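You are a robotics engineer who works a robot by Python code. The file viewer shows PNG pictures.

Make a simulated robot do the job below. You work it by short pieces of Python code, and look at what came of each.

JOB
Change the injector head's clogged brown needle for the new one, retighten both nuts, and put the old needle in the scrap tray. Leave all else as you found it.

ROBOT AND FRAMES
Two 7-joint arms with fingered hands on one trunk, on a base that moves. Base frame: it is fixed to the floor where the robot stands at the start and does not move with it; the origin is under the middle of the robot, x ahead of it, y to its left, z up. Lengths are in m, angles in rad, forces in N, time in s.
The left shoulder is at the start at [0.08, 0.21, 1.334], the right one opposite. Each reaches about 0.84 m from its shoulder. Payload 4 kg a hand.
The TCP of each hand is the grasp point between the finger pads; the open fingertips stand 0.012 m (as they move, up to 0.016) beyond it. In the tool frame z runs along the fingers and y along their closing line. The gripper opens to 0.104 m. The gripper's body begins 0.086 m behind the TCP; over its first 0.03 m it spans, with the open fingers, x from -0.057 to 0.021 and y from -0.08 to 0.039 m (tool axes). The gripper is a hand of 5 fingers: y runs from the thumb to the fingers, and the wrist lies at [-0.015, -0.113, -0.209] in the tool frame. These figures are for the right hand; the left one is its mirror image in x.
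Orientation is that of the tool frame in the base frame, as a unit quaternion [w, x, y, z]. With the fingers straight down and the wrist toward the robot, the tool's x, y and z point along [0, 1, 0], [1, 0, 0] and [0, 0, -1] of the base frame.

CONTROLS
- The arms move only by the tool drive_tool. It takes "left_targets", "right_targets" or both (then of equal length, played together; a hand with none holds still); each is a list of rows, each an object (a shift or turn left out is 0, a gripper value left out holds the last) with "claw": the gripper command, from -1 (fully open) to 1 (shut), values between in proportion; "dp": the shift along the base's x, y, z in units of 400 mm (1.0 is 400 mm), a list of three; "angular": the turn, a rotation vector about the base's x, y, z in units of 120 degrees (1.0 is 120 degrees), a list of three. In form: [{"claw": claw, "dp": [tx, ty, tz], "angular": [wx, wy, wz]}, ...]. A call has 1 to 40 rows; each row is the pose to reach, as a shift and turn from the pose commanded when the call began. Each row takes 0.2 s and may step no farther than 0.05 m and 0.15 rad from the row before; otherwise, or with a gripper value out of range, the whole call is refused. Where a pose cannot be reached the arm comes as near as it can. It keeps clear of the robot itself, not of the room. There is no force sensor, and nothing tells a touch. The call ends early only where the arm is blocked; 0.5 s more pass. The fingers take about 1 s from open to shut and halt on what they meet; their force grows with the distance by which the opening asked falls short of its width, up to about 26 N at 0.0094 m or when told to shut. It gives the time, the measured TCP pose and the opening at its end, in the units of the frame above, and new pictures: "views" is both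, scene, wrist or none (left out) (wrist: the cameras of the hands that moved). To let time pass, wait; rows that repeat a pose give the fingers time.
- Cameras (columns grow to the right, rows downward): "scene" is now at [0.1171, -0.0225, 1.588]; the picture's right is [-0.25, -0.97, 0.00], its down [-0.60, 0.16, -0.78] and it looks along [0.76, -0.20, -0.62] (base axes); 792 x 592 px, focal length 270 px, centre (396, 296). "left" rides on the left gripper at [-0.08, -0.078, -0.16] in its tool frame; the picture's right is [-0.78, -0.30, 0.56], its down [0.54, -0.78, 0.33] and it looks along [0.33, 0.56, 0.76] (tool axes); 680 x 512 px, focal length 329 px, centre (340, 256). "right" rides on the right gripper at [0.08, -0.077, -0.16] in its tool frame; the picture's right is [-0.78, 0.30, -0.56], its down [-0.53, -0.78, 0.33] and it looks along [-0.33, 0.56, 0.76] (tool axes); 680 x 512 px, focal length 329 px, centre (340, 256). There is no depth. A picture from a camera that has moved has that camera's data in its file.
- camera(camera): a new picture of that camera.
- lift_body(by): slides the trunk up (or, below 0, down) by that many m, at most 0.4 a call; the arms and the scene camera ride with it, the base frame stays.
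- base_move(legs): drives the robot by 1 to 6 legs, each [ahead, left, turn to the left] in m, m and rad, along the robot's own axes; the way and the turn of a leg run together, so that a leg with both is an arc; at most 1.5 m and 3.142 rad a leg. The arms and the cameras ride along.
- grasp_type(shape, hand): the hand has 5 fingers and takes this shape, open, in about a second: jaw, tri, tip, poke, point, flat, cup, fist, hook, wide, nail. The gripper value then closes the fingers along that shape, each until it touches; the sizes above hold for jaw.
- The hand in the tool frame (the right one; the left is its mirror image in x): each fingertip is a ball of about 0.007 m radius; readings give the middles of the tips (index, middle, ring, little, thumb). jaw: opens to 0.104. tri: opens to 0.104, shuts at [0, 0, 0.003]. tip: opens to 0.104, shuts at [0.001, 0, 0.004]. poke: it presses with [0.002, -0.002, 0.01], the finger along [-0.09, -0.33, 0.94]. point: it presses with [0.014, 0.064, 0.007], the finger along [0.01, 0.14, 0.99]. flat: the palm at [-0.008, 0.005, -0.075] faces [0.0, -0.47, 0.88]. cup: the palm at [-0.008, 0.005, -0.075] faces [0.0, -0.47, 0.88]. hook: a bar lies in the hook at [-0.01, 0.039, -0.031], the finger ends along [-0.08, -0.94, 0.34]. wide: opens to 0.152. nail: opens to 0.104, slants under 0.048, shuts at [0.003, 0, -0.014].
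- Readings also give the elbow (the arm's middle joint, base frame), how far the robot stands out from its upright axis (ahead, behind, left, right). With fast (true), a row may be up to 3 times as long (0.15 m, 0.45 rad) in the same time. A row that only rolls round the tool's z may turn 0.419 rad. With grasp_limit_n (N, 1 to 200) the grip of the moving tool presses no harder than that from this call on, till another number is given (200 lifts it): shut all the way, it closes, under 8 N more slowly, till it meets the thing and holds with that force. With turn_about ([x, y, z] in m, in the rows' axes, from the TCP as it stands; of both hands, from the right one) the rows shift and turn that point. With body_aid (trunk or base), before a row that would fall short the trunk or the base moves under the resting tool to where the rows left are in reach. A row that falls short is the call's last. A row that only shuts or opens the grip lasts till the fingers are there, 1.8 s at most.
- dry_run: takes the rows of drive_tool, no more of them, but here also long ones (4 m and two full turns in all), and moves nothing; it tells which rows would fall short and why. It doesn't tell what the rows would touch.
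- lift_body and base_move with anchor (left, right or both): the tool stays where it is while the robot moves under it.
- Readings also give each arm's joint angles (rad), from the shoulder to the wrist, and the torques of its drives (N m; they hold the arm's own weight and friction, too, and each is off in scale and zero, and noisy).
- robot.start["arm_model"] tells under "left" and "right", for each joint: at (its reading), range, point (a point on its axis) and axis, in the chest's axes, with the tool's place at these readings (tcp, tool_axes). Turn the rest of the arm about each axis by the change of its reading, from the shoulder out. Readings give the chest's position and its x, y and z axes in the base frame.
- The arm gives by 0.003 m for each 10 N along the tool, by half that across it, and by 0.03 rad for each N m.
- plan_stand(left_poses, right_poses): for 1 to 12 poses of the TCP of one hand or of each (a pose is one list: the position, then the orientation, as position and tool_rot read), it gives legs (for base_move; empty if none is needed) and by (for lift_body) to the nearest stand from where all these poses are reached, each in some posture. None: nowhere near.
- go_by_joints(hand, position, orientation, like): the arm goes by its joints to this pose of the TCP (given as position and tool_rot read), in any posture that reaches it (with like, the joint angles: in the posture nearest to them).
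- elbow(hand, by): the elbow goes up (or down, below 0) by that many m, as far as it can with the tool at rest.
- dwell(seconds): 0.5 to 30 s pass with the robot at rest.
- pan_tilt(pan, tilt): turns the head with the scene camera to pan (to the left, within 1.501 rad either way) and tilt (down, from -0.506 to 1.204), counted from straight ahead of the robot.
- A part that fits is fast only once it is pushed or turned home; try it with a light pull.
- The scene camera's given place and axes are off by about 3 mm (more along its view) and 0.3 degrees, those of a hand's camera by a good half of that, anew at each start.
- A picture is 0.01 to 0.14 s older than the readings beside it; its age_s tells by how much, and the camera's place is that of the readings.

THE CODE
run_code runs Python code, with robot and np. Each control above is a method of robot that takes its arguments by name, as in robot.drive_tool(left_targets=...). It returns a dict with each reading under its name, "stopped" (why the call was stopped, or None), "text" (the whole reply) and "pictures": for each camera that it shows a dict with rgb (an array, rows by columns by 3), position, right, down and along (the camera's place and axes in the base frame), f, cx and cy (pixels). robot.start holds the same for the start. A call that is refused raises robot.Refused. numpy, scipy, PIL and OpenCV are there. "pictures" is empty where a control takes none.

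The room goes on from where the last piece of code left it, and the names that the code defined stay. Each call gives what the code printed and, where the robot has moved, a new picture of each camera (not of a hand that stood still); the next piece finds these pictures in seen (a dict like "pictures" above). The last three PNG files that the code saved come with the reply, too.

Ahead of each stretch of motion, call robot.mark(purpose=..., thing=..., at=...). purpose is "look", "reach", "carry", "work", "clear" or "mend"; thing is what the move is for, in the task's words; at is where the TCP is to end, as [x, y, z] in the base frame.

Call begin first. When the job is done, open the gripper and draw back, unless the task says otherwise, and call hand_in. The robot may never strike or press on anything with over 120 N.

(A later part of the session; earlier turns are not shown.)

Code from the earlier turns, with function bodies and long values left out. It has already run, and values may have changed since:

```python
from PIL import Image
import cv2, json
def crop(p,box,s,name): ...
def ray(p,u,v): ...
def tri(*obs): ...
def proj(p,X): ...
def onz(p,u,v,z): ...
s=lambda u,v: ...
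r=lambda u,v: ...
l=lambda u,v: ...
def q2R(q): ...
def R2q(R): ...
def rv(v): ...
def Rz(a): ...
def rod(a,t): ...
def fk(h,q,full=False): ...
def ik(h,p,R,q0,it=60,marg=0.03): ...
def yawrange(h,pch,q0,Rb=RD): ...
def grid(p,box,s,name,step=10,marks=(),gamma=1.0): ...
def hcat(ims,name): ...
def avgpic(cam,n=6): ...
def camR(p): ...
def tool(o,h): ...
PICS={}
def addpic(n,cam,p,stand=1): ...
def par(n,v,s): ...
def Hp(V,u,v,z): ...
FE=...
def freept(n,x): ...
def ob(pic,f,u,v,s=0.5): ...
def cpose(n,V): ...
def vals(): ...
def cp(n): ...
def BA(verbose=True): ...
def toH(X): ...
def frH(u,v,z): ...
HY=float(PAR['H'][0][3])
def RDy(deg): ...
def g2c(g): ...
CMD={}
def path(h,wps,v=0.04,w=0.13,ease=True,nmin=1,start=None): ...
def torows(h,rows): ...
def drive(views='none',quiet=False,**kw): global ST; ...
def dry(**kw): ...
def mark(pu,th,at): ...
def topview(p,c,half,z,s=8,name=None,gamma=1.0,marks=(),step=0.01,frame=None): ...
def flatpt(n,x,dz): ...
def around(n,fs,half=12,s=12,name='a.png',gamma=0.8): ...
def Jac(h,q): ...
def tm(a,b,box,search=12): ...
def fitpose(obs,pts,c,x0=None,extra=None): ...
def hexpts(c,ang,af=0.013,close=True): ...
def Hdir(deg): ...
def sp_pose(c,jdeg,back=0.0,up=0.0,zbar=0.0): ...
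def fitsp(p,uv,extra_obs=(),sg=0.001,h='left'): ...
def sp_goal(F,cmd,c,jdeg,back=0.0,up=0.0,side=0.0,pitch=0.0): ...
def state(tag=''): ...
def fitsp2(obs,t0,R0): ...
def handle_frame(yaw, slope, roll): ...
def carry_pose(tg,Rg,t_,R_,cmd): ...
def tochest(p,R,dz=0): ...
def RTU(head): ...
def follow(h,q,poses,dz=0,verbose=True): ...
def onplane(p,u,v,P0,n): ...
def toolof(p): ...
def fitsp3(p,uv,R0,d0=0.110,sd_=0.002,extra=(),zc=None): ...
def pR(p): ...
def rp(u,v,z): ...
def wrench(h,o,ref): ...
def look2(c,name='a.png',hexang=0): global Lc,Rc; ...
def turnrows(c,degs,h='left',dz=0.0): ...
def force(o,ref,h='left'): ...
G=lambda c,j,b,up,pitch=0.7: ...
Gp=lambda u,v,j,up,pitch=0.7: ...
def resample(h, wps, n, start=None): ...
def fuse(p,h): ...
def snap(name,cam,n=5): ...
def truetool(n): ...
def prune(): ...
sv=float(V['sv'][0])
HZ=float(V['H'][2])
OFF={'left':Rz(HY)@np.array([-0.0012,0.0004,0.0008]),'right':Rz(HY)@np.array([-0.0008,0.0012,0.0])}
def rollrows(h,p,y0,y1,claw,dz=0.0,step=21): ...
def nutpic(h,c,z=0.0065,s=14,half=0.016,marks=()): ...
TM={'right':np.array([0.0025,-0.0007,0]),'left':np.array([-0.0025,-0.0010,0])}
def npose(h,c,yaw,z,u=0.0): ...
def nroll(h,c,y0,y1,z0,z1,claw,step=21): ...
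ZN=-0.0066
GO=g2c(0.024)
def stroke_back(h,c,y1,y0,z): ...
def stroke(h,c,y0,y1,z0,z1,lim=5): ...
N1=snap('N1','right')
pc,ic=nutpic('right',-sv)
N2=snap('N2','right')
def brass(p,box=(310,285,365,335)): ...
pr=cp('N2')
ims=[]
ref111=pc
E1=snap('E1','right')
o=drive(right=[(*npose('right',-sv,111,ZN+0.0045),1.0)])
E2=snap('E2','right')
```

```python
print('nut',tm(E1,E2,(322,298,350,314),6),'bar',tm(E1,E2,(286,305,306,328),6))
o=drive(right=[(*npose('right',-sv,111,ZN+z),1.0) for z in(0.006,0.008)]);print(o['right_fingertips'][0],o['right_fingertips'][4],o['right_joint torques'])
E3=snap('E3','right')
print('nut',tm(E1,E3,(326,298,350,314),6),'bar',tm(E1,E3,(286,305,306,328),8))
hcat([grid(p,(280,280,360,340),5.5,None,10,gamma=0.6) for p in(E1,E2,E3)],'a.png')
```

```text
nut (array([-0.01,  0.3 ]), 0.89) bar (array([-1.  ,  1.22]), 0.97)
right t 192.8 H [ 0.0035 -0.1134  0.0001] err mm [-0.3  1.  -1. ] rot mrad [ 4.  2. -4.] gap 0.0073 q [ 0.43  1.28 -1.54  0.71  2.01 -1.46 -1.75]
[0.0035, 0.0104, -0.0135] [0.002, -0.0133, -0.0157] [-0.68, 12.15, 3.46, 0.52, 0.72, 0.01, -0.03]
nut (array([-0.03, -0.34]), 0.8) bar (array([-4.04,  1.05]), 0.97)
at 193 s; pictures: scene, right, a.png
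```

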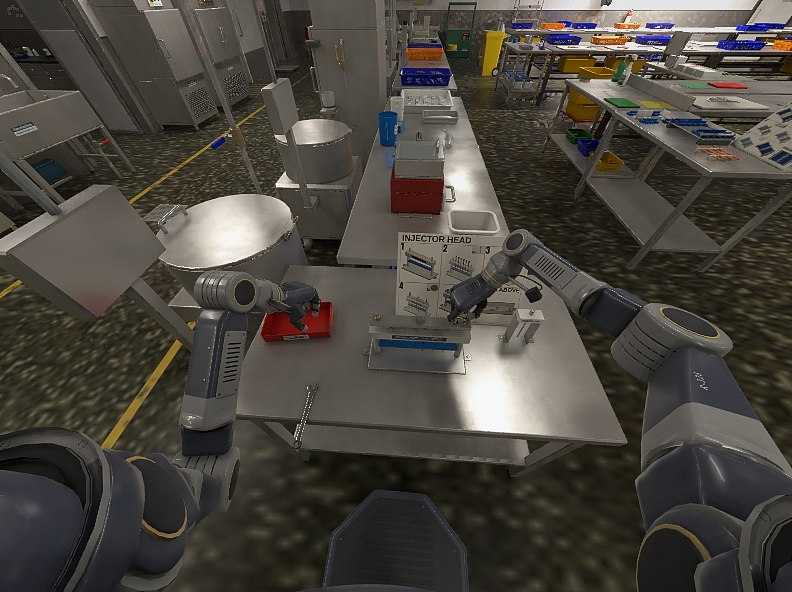

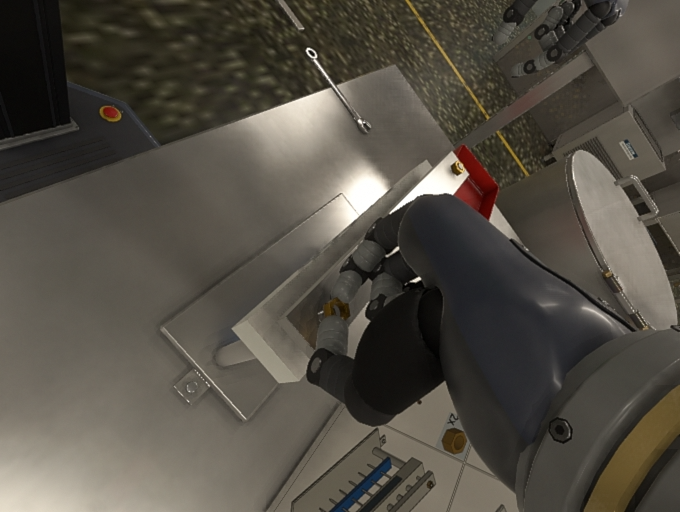

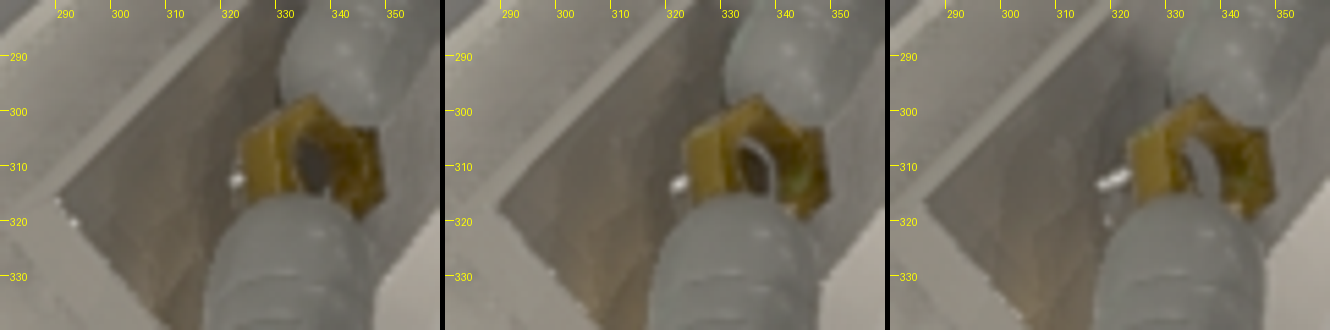

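```python
NUTHELD_R=E3
o=robot.grasp_type(shape='nail',hand='left');ST=o;CMD['left'][2]=-1.0
zt=0.8003-HZ
NR=(-0.12,-0.21)
P1,_=npose('right',-sv,111,0.02)
P2,R2_=npose('right',-0.17,55,0.0,u=-0.085);P3,R3_=npose('right',NR[1],0,zt+0.03,u=NR[0]);P4,_=npose('right',NR[1],0,zt-0.0071+0.006,u=NR[0])
rr=path('right',[(P1,None,None)],v=0.008,ease=False)
rr+=path('right',[(P2,R2_,None),(P3,R3_,None)],v=0.03,w=0.12,start=rr[-1])
rr+=path('right',[(P4,None,None)],v=0.01,start=rr[-1],ease=False)
PL,RL=npose('left',sv,-123,0.018)
lr=resample('left',[(frH(-0.03,0.19,0.055),RDy(-70),g2c(0.03)),(PL,RL,GO)],len(rr)-2)
n=max(len(rr),len(lr));print(len(rr),len(lr))
dry(left=lr+[lr[-1]]*(n-len(lr)),right=rr+[rr[-1]]*(n-len(rr)))
dry(left=[(*npose('left',sv,-70,0.03),0),(PL,RL,0)]+[(*npose('left',sv,y,ZN),0) for y in range(-123,118,20)])
```

```text
25 23
every row is in reach
left fingertips at the last pose, as now bent (base frame): [[0.898, 0.067, 0.998], [0.924, 0.125, 1.047], [0.94, 0.123, 1.054], [0.951, 0.121, 1.061], [0.93, 0.181, 0.998]]
right fingertips at the last pose, as now bent (base frame): [[0.901, -0.217, 0.813], [0.893, -0.233, 0.856], [0.896, -0.248, 0.863], [0.898, -0.259, 0.868], [0.879, -0.224, 0.813]]
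every row is in reach
left fingertips at the last pose, as now bent (base frame): [[0.868, 0.166, 0.973], [0.905, 0.115, 1.022], [0.896, 0.101, 1.03], [0.889, 0.093, 1.037], [0.951, 0.081, 0.974]]
at 195 s; pictures: scene, left
```

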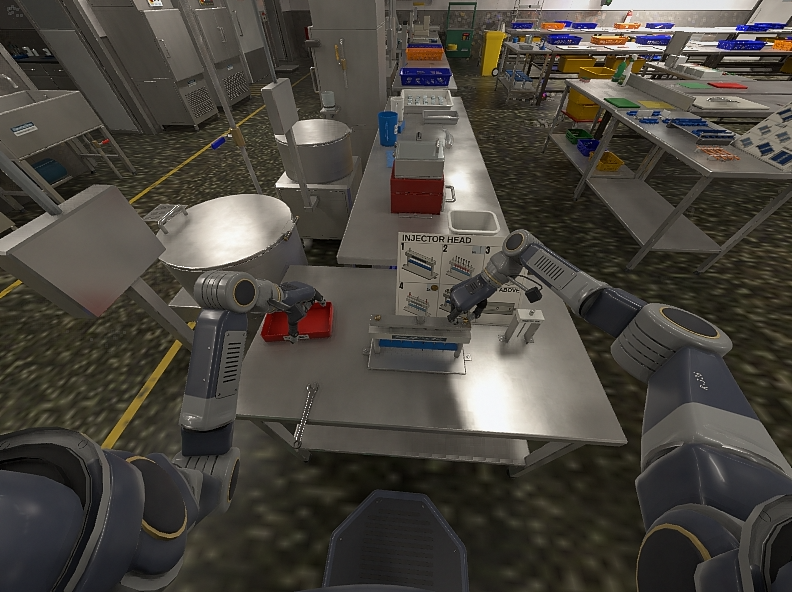

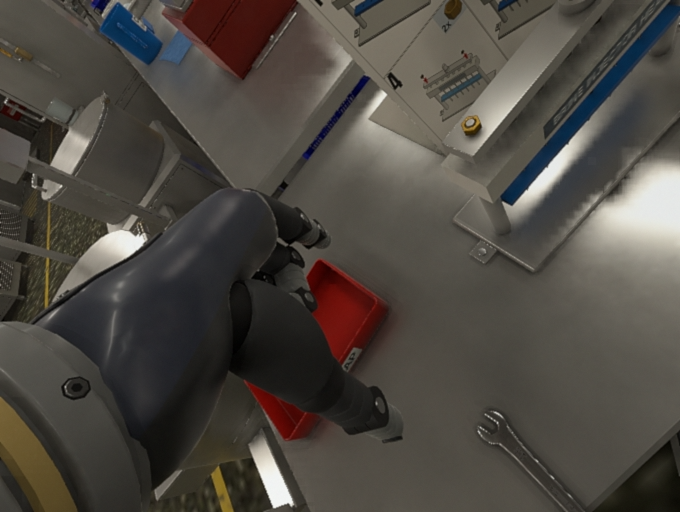

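```python
mark('carry','right nut',P4)
o=drive(left=lr,right=rr)
print(o['right_fingertips'][0],o['right_fingertips'][4],o['right_joint torques'])
R10=snap('R10','right');L43=snap('L43','left')
hcat([grid(R10,(290,270,380,360),6,None,10,gamma=0.6),grid(L43,(300,260,400,360),6,None,10,gamma=0.7,marks=[proj(cp('L43'),FE['nutL'](vals()))])],'a.png')
```

```text
left t 202.1 H [0.0026 0.1137 0.0184] err mm [-0.2  1.5  1.2] rot mrad [ 3.  5. -3.] gap 0.0236 q [ 0.16  1.13 -0.81  0.61  1.34 -1.76 -1.81]
right t 202.1 H [-0.1209 -0.2127 -0.1827] err mm [-2.8  1.6  0. ] rot mrad [-3.  0.  4.] gap 0.0071 q [ 1.59  0.59 -2.13  1.53  0.12 -0.67  0.66]
[0.0035, 0.0104, -0.0135] [0.0029, -0.0138, -0.0148] [0.04, 3.5, 2.87, 4.24, -0.22, 0.89, -0.05]
at 202 s; pictures: scene, right, left, a.png
```

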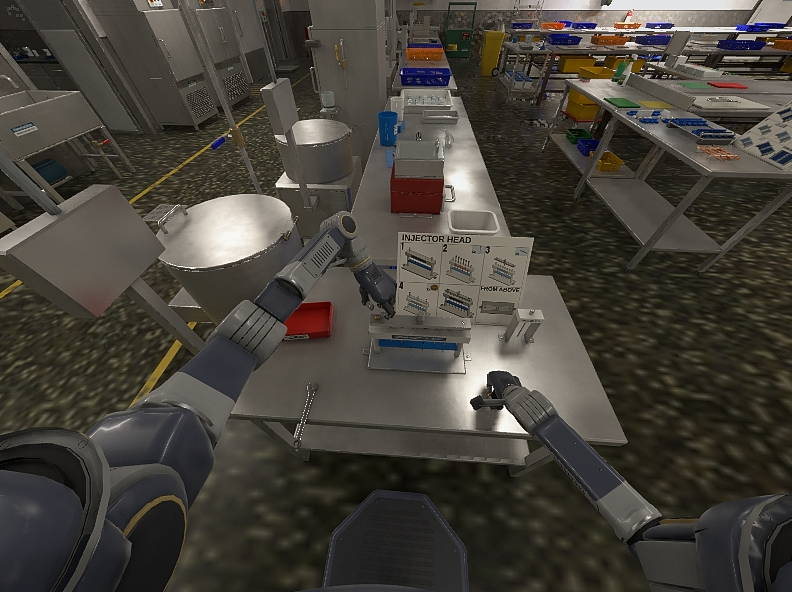

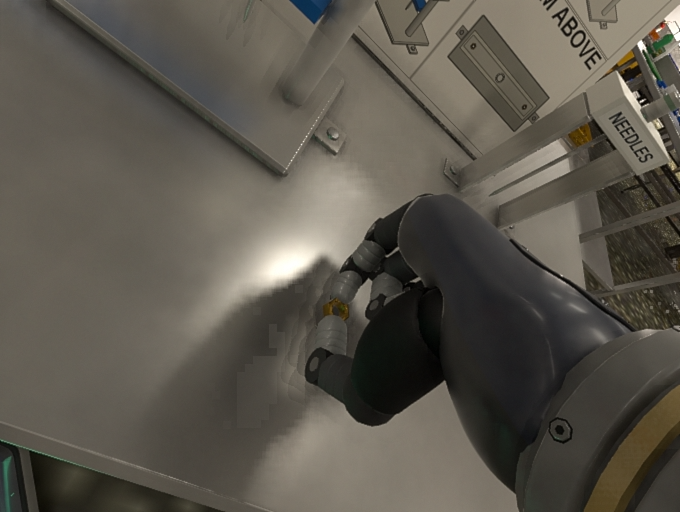

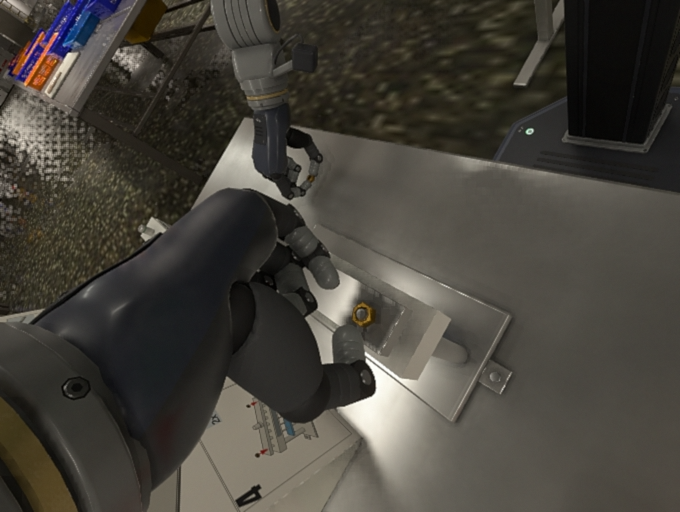

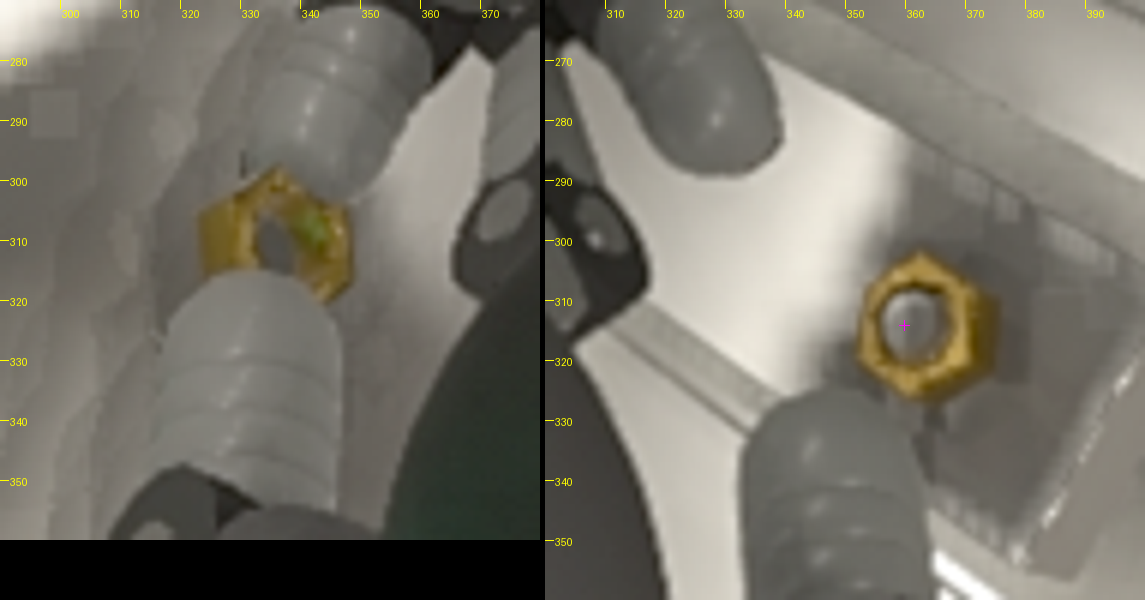

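```python
p0,R0,_=CMD['right']
OFF['left']=Rz(HY)@np.array([-0.0007,0.0009,0.0009])
rr=[(p0+[0,0,-dz],R0,1.0) for dz in(0.003,0.005,0.0062)]+[(p0+[0,0,-0.0062],R0,g2c(g)) for g in(0.012,0.016,0.021,0.026,0.026)]
NUTPOSE_R=(rr[-1][0].copy(),R0.copy())
lr=path('left',[(*npose('left',sv,-123,ZN-0.0002),None)],v=0.005)
mark('carry','right nut',rr[-1][0])
o=drive(left=lr,right=rr)
R11=snap('R11','right');L44=snap('L44','left')
mark('clear','right nut',p0+[0,0,0.03])
o=drive(right=path('right',[(p0+[0,0,0.03],None,None)],v=0.014))
R12=snap('R12','right')
print(o['left_fingertips'][0],o['left_fingertips'][4],o['left_joint torques'])
hcat([grid(R11,(290,270,380,360),5,None,10,gamma=0.6),grid(R12,(290,270,380,360),5,None,10,gamma=0.6),grid(L44,(300,270,390,360),5,None,10,gamma=0.7)],'a.png')
```

```text
left t 204.4 H [ 0.002   0.1128 -0.0057] err mm [-0.3  1.1  2. ] rot mrad [ 3.  5. -3.] gap 0.024 q [ 0.14  1.1  -0.81  0.56  1.32 -1.72 -1.86]
right t 204.4 H [-0.1204 -0.2113 -0.1879] err mm [-2.3  3.   1. ] rot mrad [-3.  0.  4.] gap 0.0266 q [ 1.59  0.58 -2.12  1.51  0.11 -0.66  0.66]
right t 205.7 H [-0.1199 -0.2135 -0.1519] err mm [-1.8  0.8  0.8] rot mrad [-1.  2.  4.] gap 0.0261 q [ 1.59  0.63 -2.1   1.63  0.17 -0.76  0.65]
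[-0.0022, 0.02, -0.0141] [-0.0025, -0.0199, -0.0153] [-0.02, 14.07, 2.67, 4.09, 0.7, -0.25, -0.05]
at 206 s; pictures: scene, right, left, a.png
```

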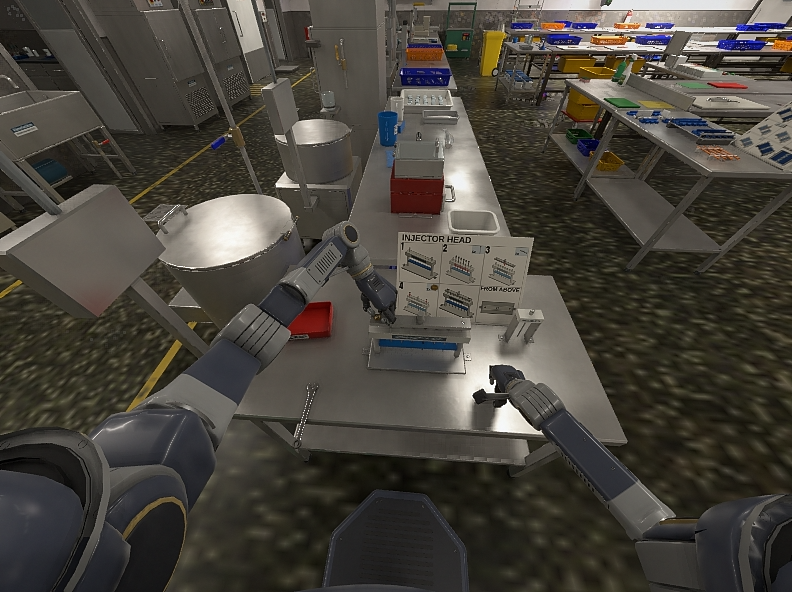

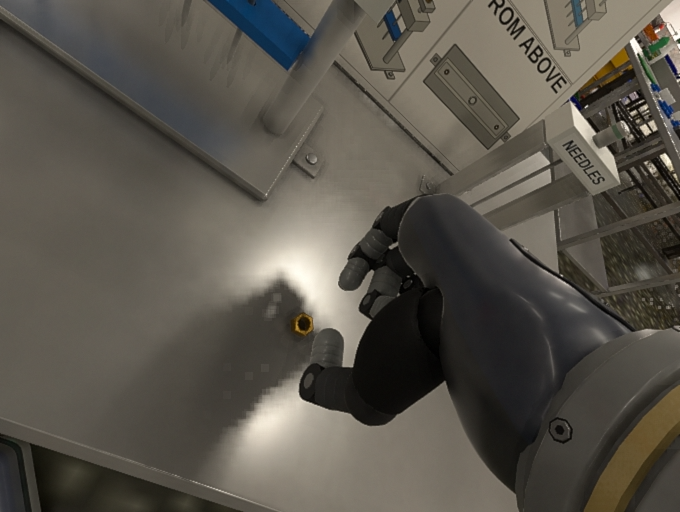

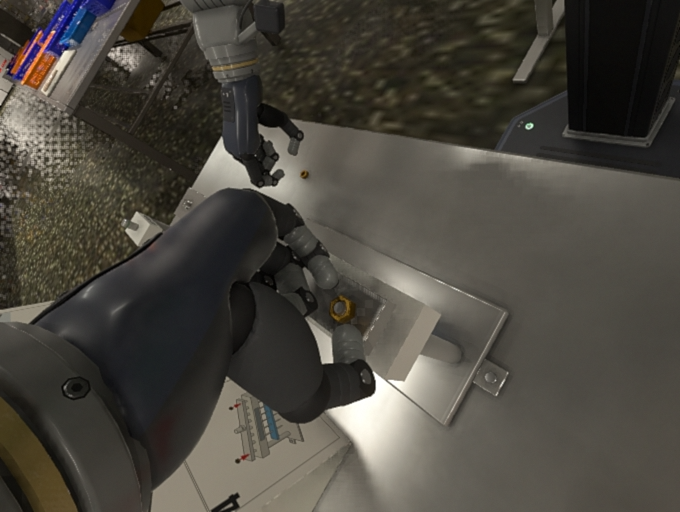

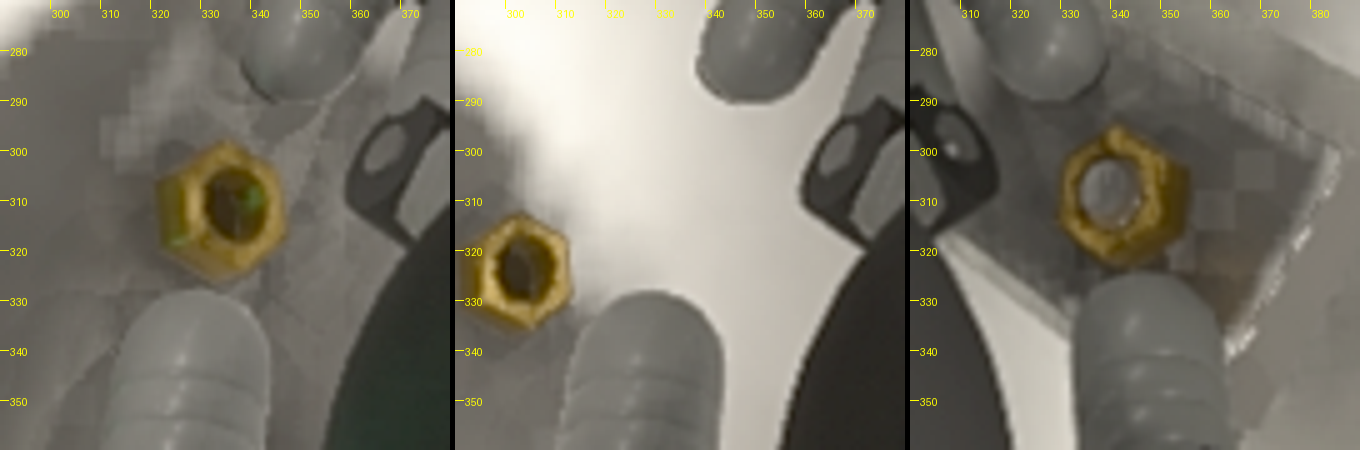

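```python
mark('work','left nut',CMD['left'][0])
o=stroke('left',sv,-123,117,ZN-0.0003,ZN+0.0003)
EL0=snap('EL0','left')
o=stroke_back('left',sv,117,-123,ZN+0.0002)
NL1=snap('NL1','left')
hcat([grid(p,(310,275,390,345),5.5,None,10,gamma=0.65) for p in(L44,EL0,NL1)],'a.png')
```

```text
shut: gap 0.0106 tips [-0.0031, 0.011, -0.0134] [-0.0032, -0.0146, -0.0163] t 206.8
left t 210.3 H [-0.0026  0.1154 -0.0052] err mm [-0.7  1.8  2. ] rot mrad [ 6. -5.  3.] gap 0.0091 q [-0.49  1.07  0.24  0.49 -0.67 -2.02  2.33]
  end tips [-0.0035, 0.0104, -0.0137] [-0.0025, -0.0132, -0.0163] [-0.85, 13.46, -0.05, 4.09, 0.0, -0.27, -0.05]
left t 214.8 H [ 0.0013  0.1139 -0.0065] err mm [-1.   2.2  0.8] rot mrad [-4.  6.  2.] gap 0.0238 q [ 0.01  1.03 -0.25  0.56  0.82 -1.84 -1.92]
at 215 s; pictures: scene, a.png
```

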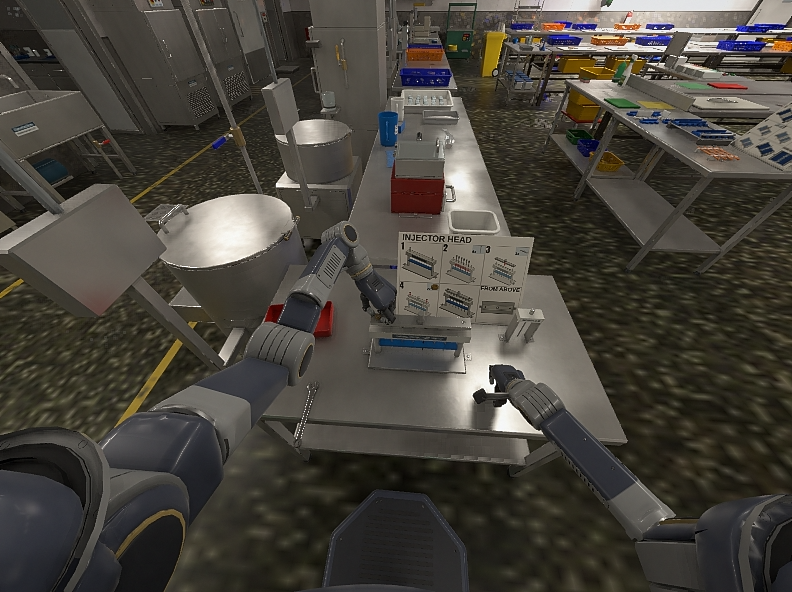

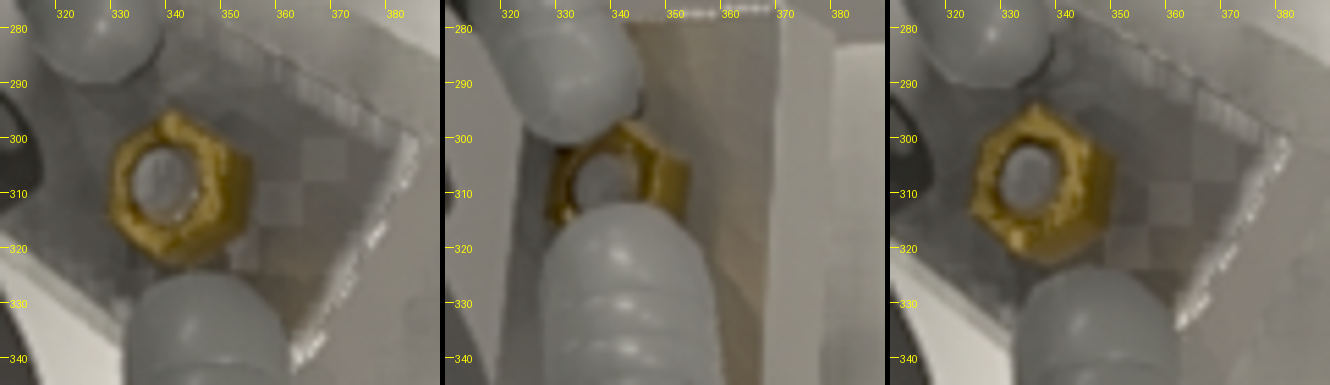

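```python
OFF['left']=Rz(HY)@np.array([-0.0009,0.0014,0.0009])
ims=[]
for k in range(3):
    o=stroke('left',sv,-123,117,ZN+0.0002,ZN+0.0008)
    o=stroke_back('left',sv,117,-123,ZN+0.0006)
    Nn=snap('Nn','left');ims.append(grid(Nn,(315,280,385,340),4,None,10,gamma=0.7))
o=stroke('left',sv,-123,117,ZN+0.0008,ZN+0.0018)
E1=snap('E1','left')
o=drive(left=[(*npose('left',sv,117,ZN+0.0042),1.0)]);print(o['left_fingertips'][0],o['left_fingertips'][4],o['left_joint torques'])
E2=snap('E2','left')
hcat(ims,'a.png')
hcat([grid(p,(315,270,395,340),5.5,None,10,gamma=0.6) for p in(EL0,E1,E2)],'b.png')
print('nut',tm(E1,E2,(330,296,354,311),6),'bar',tm(E1,E2,(352,270,385,290),6))
```

```text
shut: gap 0.0082 tips [-0.0042, 0.0099, -0.0141] [-0.0028, -0.014, -0.0149] t 217.1
left t 220.1 H [-0.0028  0.1146 -0.0062] err mm [-1.   1.4  0.5] rot mrad [ 4.  0. -0.] gap 0.0081 q [-0.48  1.08  0.24  0.47 -0.66 -2.02  2.34]
  end tips [-0.0032, 0.011, -0.013] [-0.0028, -0.013, -0.0151] [-1.03, 15.31, -0.44, 5.38, -0.16, -0.36, -0.11]
left t 224.5 H [ 0.0014  0.1119 -0.0053] err mm [-1.1  0.7  1.6] rot mrad [ 3.  1. -5.] gap 0.024 q [ 0.01  1.03 -0.26  0.57  0.82 -1.84 -1.92]
  shut: gap 0.0109 tips [-0.0038, 0.011, -0.0139] [-0.0021, -0.0151, -0.0151] t 225.6
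left t 228.6 H [-0.0028  0.1141 -0.0062] err mm [-1.   1.   0.5] rot mrad [ 5. -6.  3.] gap 0.0088 q [-0.48  1.08  0.23  0.48 -0.66 -2.02  2.34]
  end tips [-0.0038, 0.0114, -0.0142] [-0.0017, -0.0127, -0.0155] [-1.49, 14.73, 0.16, 4.66, 0.19, -0.27, -0.07]
left t 233.2 H [-0.0016  0.1134 -0.0059] err mm [-4.   2.3  1. ] rot mrad [-0.  4. -3.] gap 0.0243 q [ 0.01  1.02 -0.26  0.58  0.83 -1.84 -1.92]
  shut: gap 0.0087 tips [-0.0026, 0.0099, -0.0136] [-0.0032, -0.0139, -0.0146] t 234.8
left t 237.9 H [-0.0044  0.1136 -0.007 ] err mm [-2.6  0.4 -0.3] rot mrad [2. 0. 7.] gap 0.0087 q [-0.49  1.08  0.25  0.48 -0.68 -2.02  2.34]
  end tips [-0.0029, 0.0114, -0.0141] [-0.0024, -0.0122, -0.0165] [-1.28, 14.5, 0.28, 4.14, 0.24, -0.8, -0.09]
left t 242.3 H [-0.0002  0.1118 -0.0066] err mm [-2.7  0.6  0.3] rot mrad [3. 5. 2.] gap 0.0237 q [ 0.01  1.02 -0.25  0.58  0.81 -1.84 -1.92]
  shut: gap 0.0075 tips [-0.0039, 0.0089, -0.0126] [-0.0031, -0.0142, -0.0152] t 244.1
left t 247.4 H [-0.0017  0.1144 -0.0048] err mm [0.1 1.3 0.9] rot mrad [ 6. -1.  4.] gap 0.0081 q [-0.48  1.08  0.24  0.48 -0.67 -2.02  2.34]
  end tips [-0.0044, 0.0103, -0.0128] [-0.0032, -0.013, -0.0149] [-0.98, 15.71, -0.42, 5.04, -0.11, -0.17, -0.05]
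left t 247.9 H [-0.0039  0.1141 -0.0031] err mm [-2.1  0.9  0.2] rot mrad [ 4. -2.  4.] gap 0.0074 q [-0.5   1.08  0.3   0.49 -0.73 -2.02  2.32]
[-0.0044, 0.0103, -0.0128] [-0.0032, -0.013, -0.0149] [-1.62, 15.7, -0.49, 5.51, -0.34, -0.62, -0.05]
nut (array([1.51, 0.38]), 0.92) bar (array([1.27, 0.44]), 0.85)
at 248 s; pictures: scene, left, a.png, b.png
```

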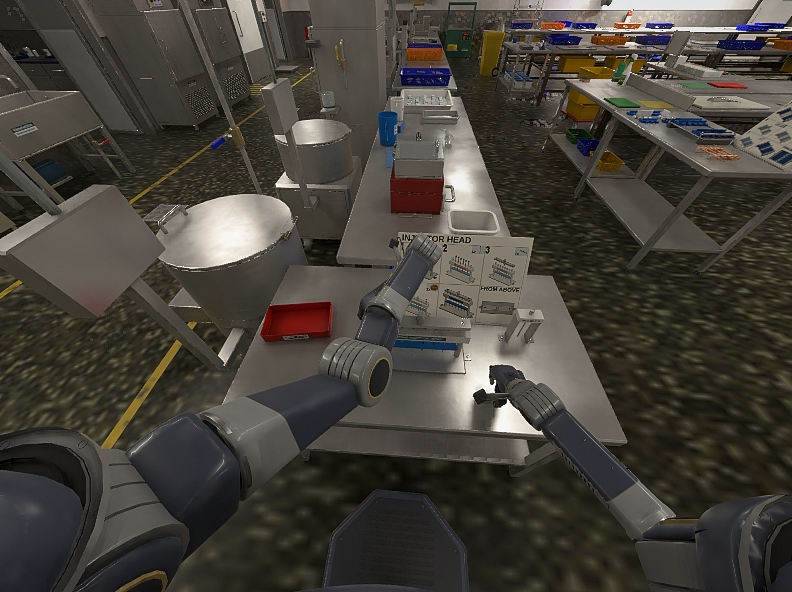

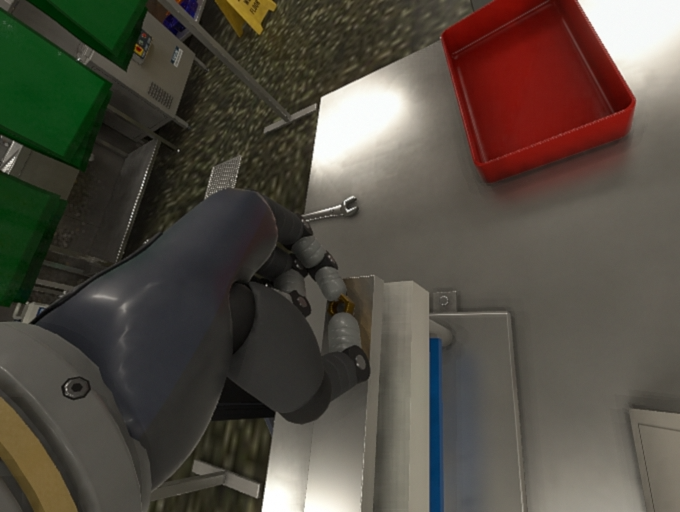

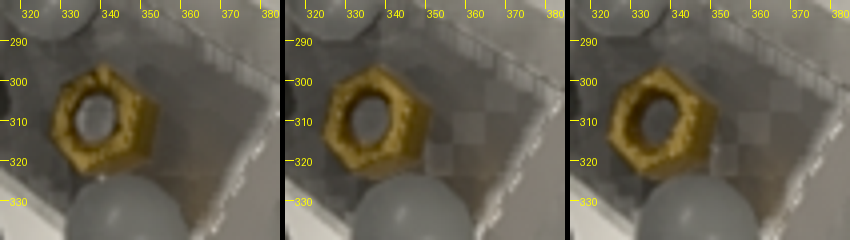

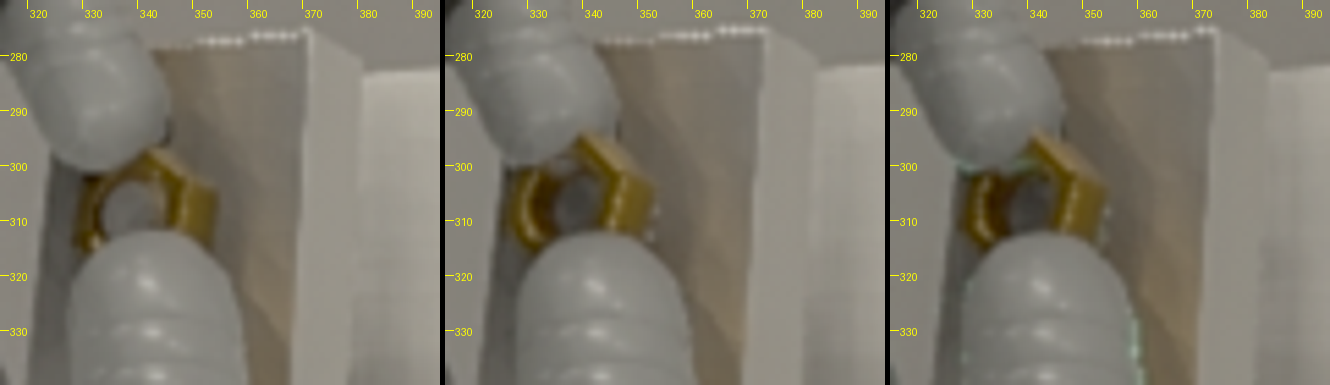

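```python
o=drive(left=[(*npose('left',sv,117,ZN+0.002),1.0)],quiet=True)
o=stroke_back('left',sv,117,-123,ZN+0.0012)
Nn=snap('Nn','left')
o=stroke('left',sv,-123,117,ZN+0.0012,ZN+0.0024)
E1=snap('E1','left')
o=drive(left=[(*npose('left',sv,117,ZN+z),1.0) for z in(0.004,0.0055)]);print(o['left_fingertips'][0],o['left_fingertips'][4],o['left_joint torques'])
E2=snap('E2','left')
hcat([grid(p,(315,270,395,340),5.5,None,10,gamma=0.6) for p in(Nn,E1,E2)],'b.png')
print('nut',tm(E1,E2,(330,296,354,311),6),'bar',tm(E1,E2,(352,270,385,290),6))
```

```text
left t 253.3 H [ 0.0017  0.1117 -0.0058] err mm [-0.8  0.5  0.5] rot mrad [1. 2. 4.] gap 0.0244 q [-0.02  1.02 -0.17  0.57  0.74 -1.85 -1.93]
  shut: gap 0.0076 tips [-0.0034, 0.0101, -0.0129] [-0.0033, -0.0137, -0.0154] t 255.0
left t 258.0 H [-0.0013  0.1158 -0.0046] err mm [0.5 2.6 0.5] rot mrad [  7. -11.   3.] gap 0.008 q [-0.5   1.08  0.3   0.48 -0.73 -2.    2.33]
  end tips [-0.0031, 0.0097, -0.0127] [-0.0021, -0.0132, -0.0155] [-0.69, 15.29, -0.51, 4.57, -0.28, 0.09, -0.01]
left t 258.6 H [-0.0015  0.1139 -0.0042] err mm [ 0.3  0.8 -2.2] rot mrad [ 5. -6.  3.] gap 0.0075 q [-0.5   1.08  0.3   0.48 -0.73 -2.01  2.32]
[-0.0022, 0.0109, -0.0131] [-0.0021, -0.0132, -0.0155] [-1.33, 16.2, -0.83, 5.51, -0.39, -0.13, -0.06]
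nut (array([1.51, 0.08]), 0.92) bar (array([2.48, 0.35]), 0.86)
at 259 s; pictures: scene, b.png
```

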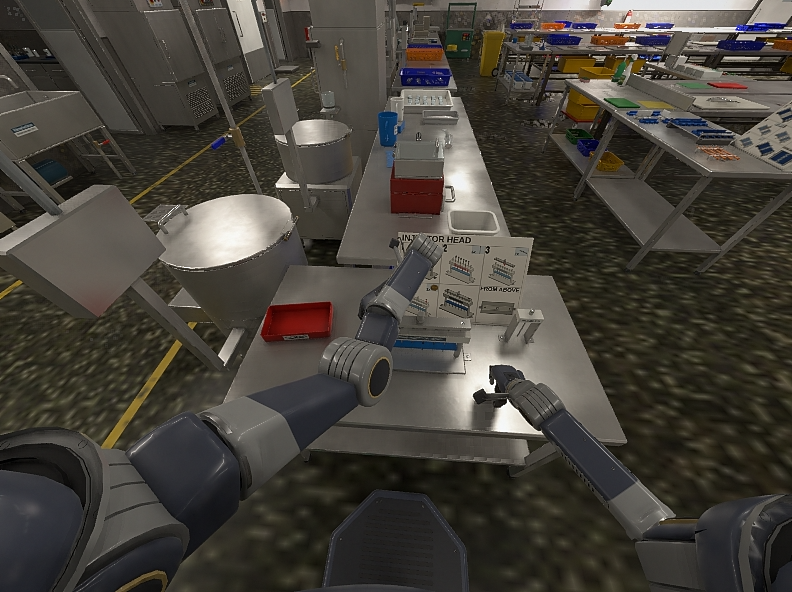

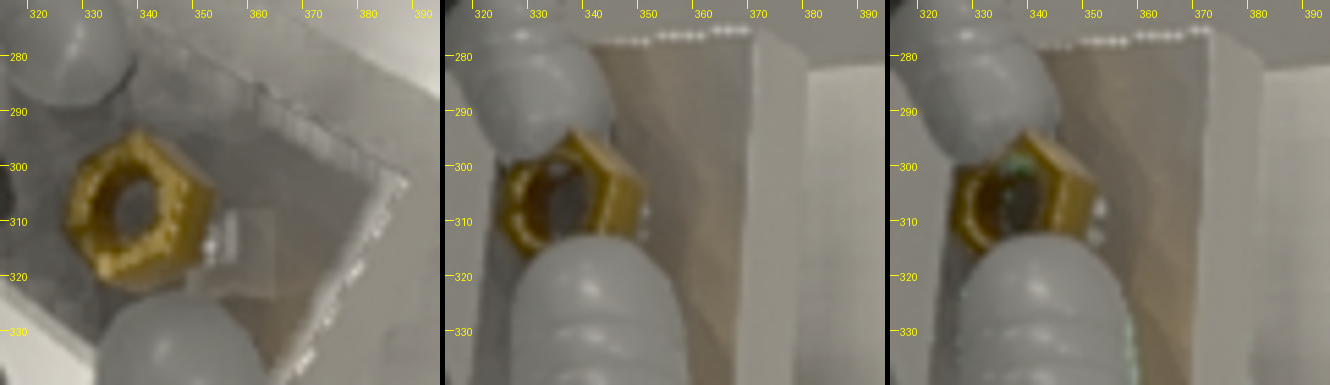

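```python
o=drive(left=[(*npose('left',sv,117,ZN+z),1.0) for z in(0.0068,0.008)]);print(o['left_fingertips'][0],o['left_fingertips'][4],o['left_joint torques'])
E3=snap('E3','left')
hcat([grid(p,(315,270,395,340),5.5,None,10,gamma=0.6) for p in(E1,E2,E3)],'b.png')
print('nut',tm(E2,E3,(330,296,354,311),6),'bar',tm(E2,E3,(354,270,387,290),6))
```

```text
left t 260.2 H [-0.0019  0.1132  0.0014] err mm [-0.1  0.1  0.9] rot mrad [ 4.  2. -0.] gap 0.0074 q [-0.51  1.09  0.35  0.48 -0.78 -2.02  2.3 ]
[-0.0028, 0.0104, -0.0129] [-0.0027, -0.0139, -0.0155] [-0.04, 14.64, -0.94, 5.12, -0.72, -0.61, -0.04]
nut (array([ 0.85, -0.12]), 0.83) bar (array([ 3.61, -0.23]), 0.89)
at 260 s; pictures: scene, left, b.png
```

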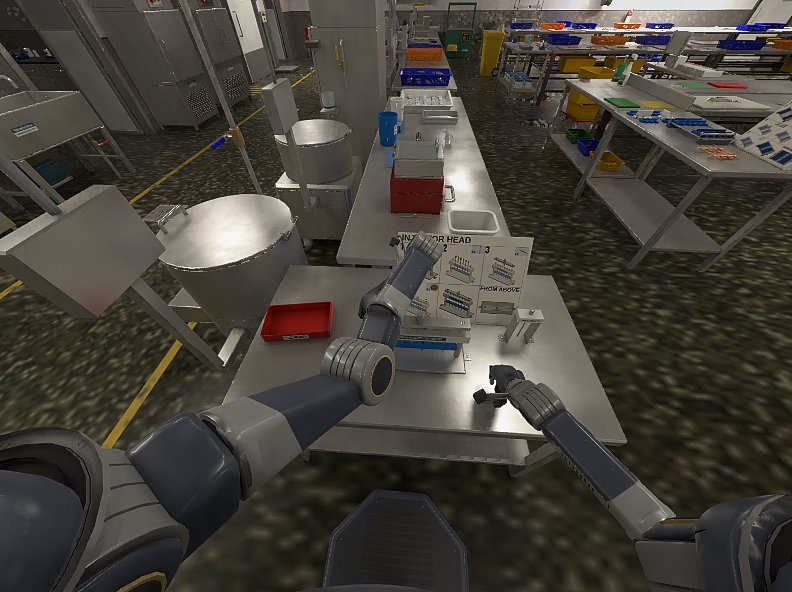

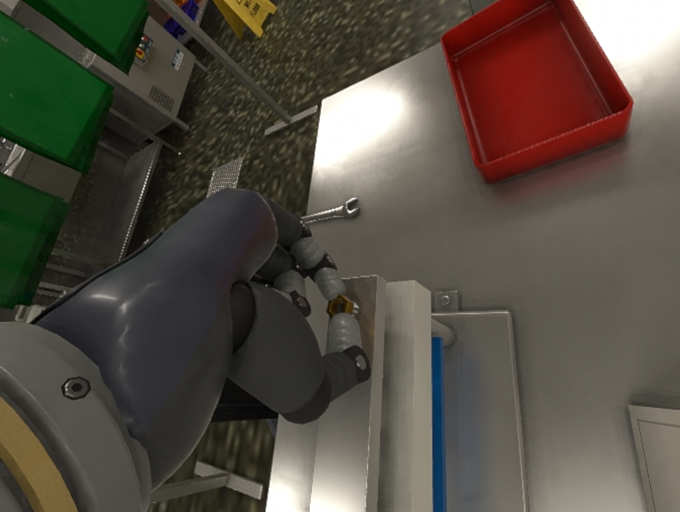

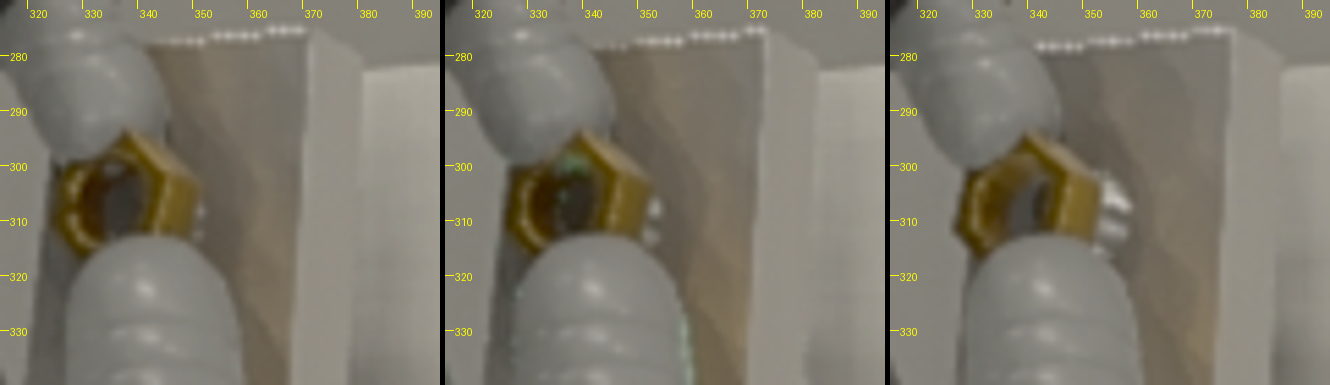

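```python
NUTHELD_L=E3
NLp=(-0.11,0.205)
P1,_=npose('left',sv,117,0.02)
P2,R2_=npose('left',0.17,60,0.005,u=-0.08);P3,R3_=npose('left',NLp[1],8,zt+0.03,u=NLp[0]);P4,_=npose('left',NLp[1],8,zt-0.0071+0.005,u=NLp[0])
lr=path('left',[(P1,None,None)],v=0.008,ease=False)
lr+=path('left',[(P2,R2_,None),(P3,R3_,None)],v=0.03,w=0.12,start=lr[-1])
lr+=path('left',[(P4,None,None)],v=0.01,start=lr[-1],ease=False)
dry(left=lr)
mark('carry','left nut',P4)
o=drive(left=lr)
print(o['left_fingertips'][0],o['left_fingertips'][4],o['left_joint torques'])
L45=snap('L45','left');grid(L45,(300,270,390,360),6,'a.png',10,gamma=0.6)
```

```text
every row is in reach
left fingertips at the last pose, as now bent (base frame): [[0.79, 0.182, 0.811], [0.774, 0.187, 0.855], [0.765, 0.201, 0.862], [0.759, 0.212, 0.867], [0.768, 0.172, 0.813]]
left t 265.5 H [-0.1098  0.2095 -0.1821] err mm [-1.4  3.3  2.2] rot mrad [-1.  2.  0.] gap 0.0082 q [-0.9  -0.15  0.66  1.52 -0.22 -0.81  0.53]
[-0.0035, 0.0089, -0.0139] [-0.0027, -0.0139, -0.0155] [-0.36, 2.26, 1.07, 6.38, -0.38, 0.57, 0.04]
at 266 s; pictures: scene, left, a.png
```

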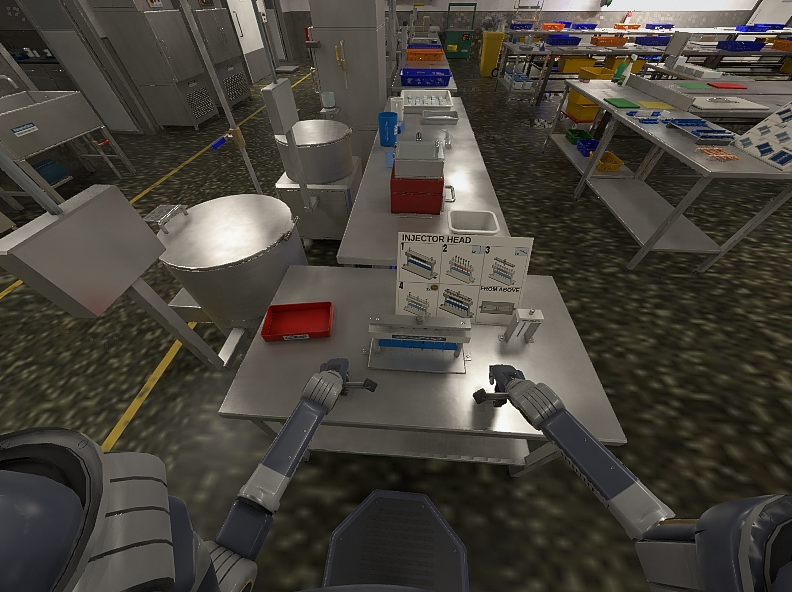

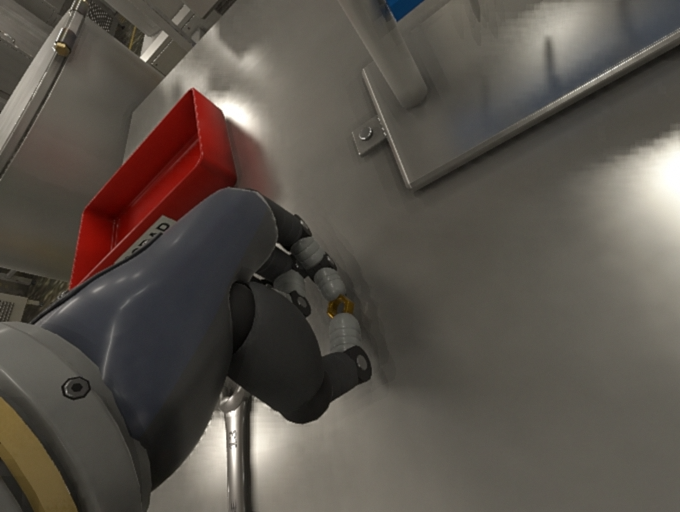

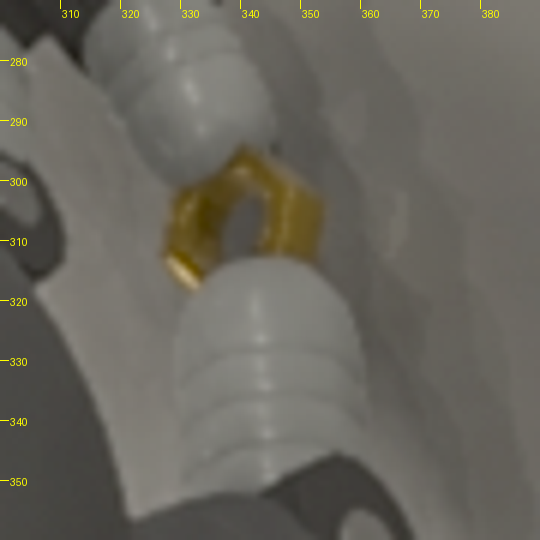

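```python
import inspect
print({h:(toH(CMD[h][0]),CMD[h][2]) for h in CMD})
print(ST['text'])
print(list(PICS.keys())[-30:])
```

```text
{'left': (array([-0.1085,  0.2062, -0.1843]), 1.0), 'right': (array([-0.1181, -0.2143, -0.1527]), 0.5)}
time: 265.5
left_position: [0.7788, 0.1833, 0.7995]
left_tool_rot: [0.0, 0.536, 0.844, -0.001]
left_finger_gap: 0.0082
left_shape: nail
left_fingertips: [[-0.0035, 0.0089, -0.0139], [0.0085, -0.0025, -0.0578], [0.0258, -0.0046, -0.0634], [0.0371, -0.0065, -0.0684], [-0.0027, -0.0139, -0.0155]]
left_joint angles: [-0.897, -0.148, 0.658, 1.515, -0.22, -0.812, 0.527]
left_joint torques: [-0.36, 2.26, 1.07, 6.38, -0.38, 0.57, 0.04]
left_elbow: [0.3695, 0.1316, 1.037]
right_position: [0.8936, -0.2233, 0.8305]
right_tool_rot: [0.0, 0.592, 0.806, 0.0]
right_finger_gap: 0.0261
right_shape: nail
right_fingertips: [[0.0021, 0.0201, -0.0138], [-0.0093, -0.0036, -0.0467], [-0.0244, -0.007, -0.0558], [-0.0364, -0.0078, -0.0621], [0.0019, -0.0206, -0.0145]]
right_joint angles: [1.585, 0.632, -2.096, 1.625, 0.171, -0.754, 0.646]
right_joint torques: [-0.04, 4.02, 2.85, 4.08, -0.23, 0.85, -0.05]
right_elbow: [0.5807, -0.4789, 1.1009]
left joints allow a turn about the tool's z of: [3.142, -2.967]
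trunk travel left (down, up): [-0.709, 0.131]
robot x, y, heading: [0.4095, -0.1156, 0.289]
stands out: [0.498, 0.27, 0.306, 0.471]
chest position: [0.4101, -0.1157, 1.3343]
chest axes: [[0.959, 0.2834, -0.0015], [-0.2834, 0.959, 0.0004], [0.0016, 0.0, 1.0]]
head pan, tilt: [0.079, 0.85]
['L2', 'L3', 'S3', 'L4', 'L7', 'L16', 'L17', 'L19', 'L20', 'L36', 'R5', 'L37', 'R7', 'L42', 'R8', 'R9', 'N1', 'N2', 'Nn', 'E1', 'E2', 'E3', 'R10', 'L43', 'R11', 'L44', 'R12', 'EL0', 'NL1', 'L45']
at 266 s; pictures: none, as the robot has not moved
```

```python
pl=snap('L46','left',4);pr=snap('R13','right',4);ps=snap('S46','scene',4)
Image.fromarray(pl['rgb']).save('a.png');Image.fromarray(pr['rgb']).save('b.png');Image.fromarray(ps['rgb']).resize((1584,1184),Image.BICUBIC).save('c.png')
print(TM,OFF,ZN,GO,NUTPOSE_R)
```

```text
{'right': array([ 0.003 , -0.0007,  0.    ]), 'left': array([-0.0025, -0.001 ,  0.    ])} {'left': array([-0.0013,  0.0011,  0.0009]), 'right': array([-0.0015,  0.0009,  0.0003])} -0.0066 0.5384615384615384 (array([ 0.8955, -0.2242,  0.7927]), array([[-0.2951,  0.9555,  0.    ],
       [ 0.9555,  0.2951,  0.    ],
       [ 0.    ,  0.    , -1.    ]]))
at 266 s; pictures: a.png, b.png, c.png
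```

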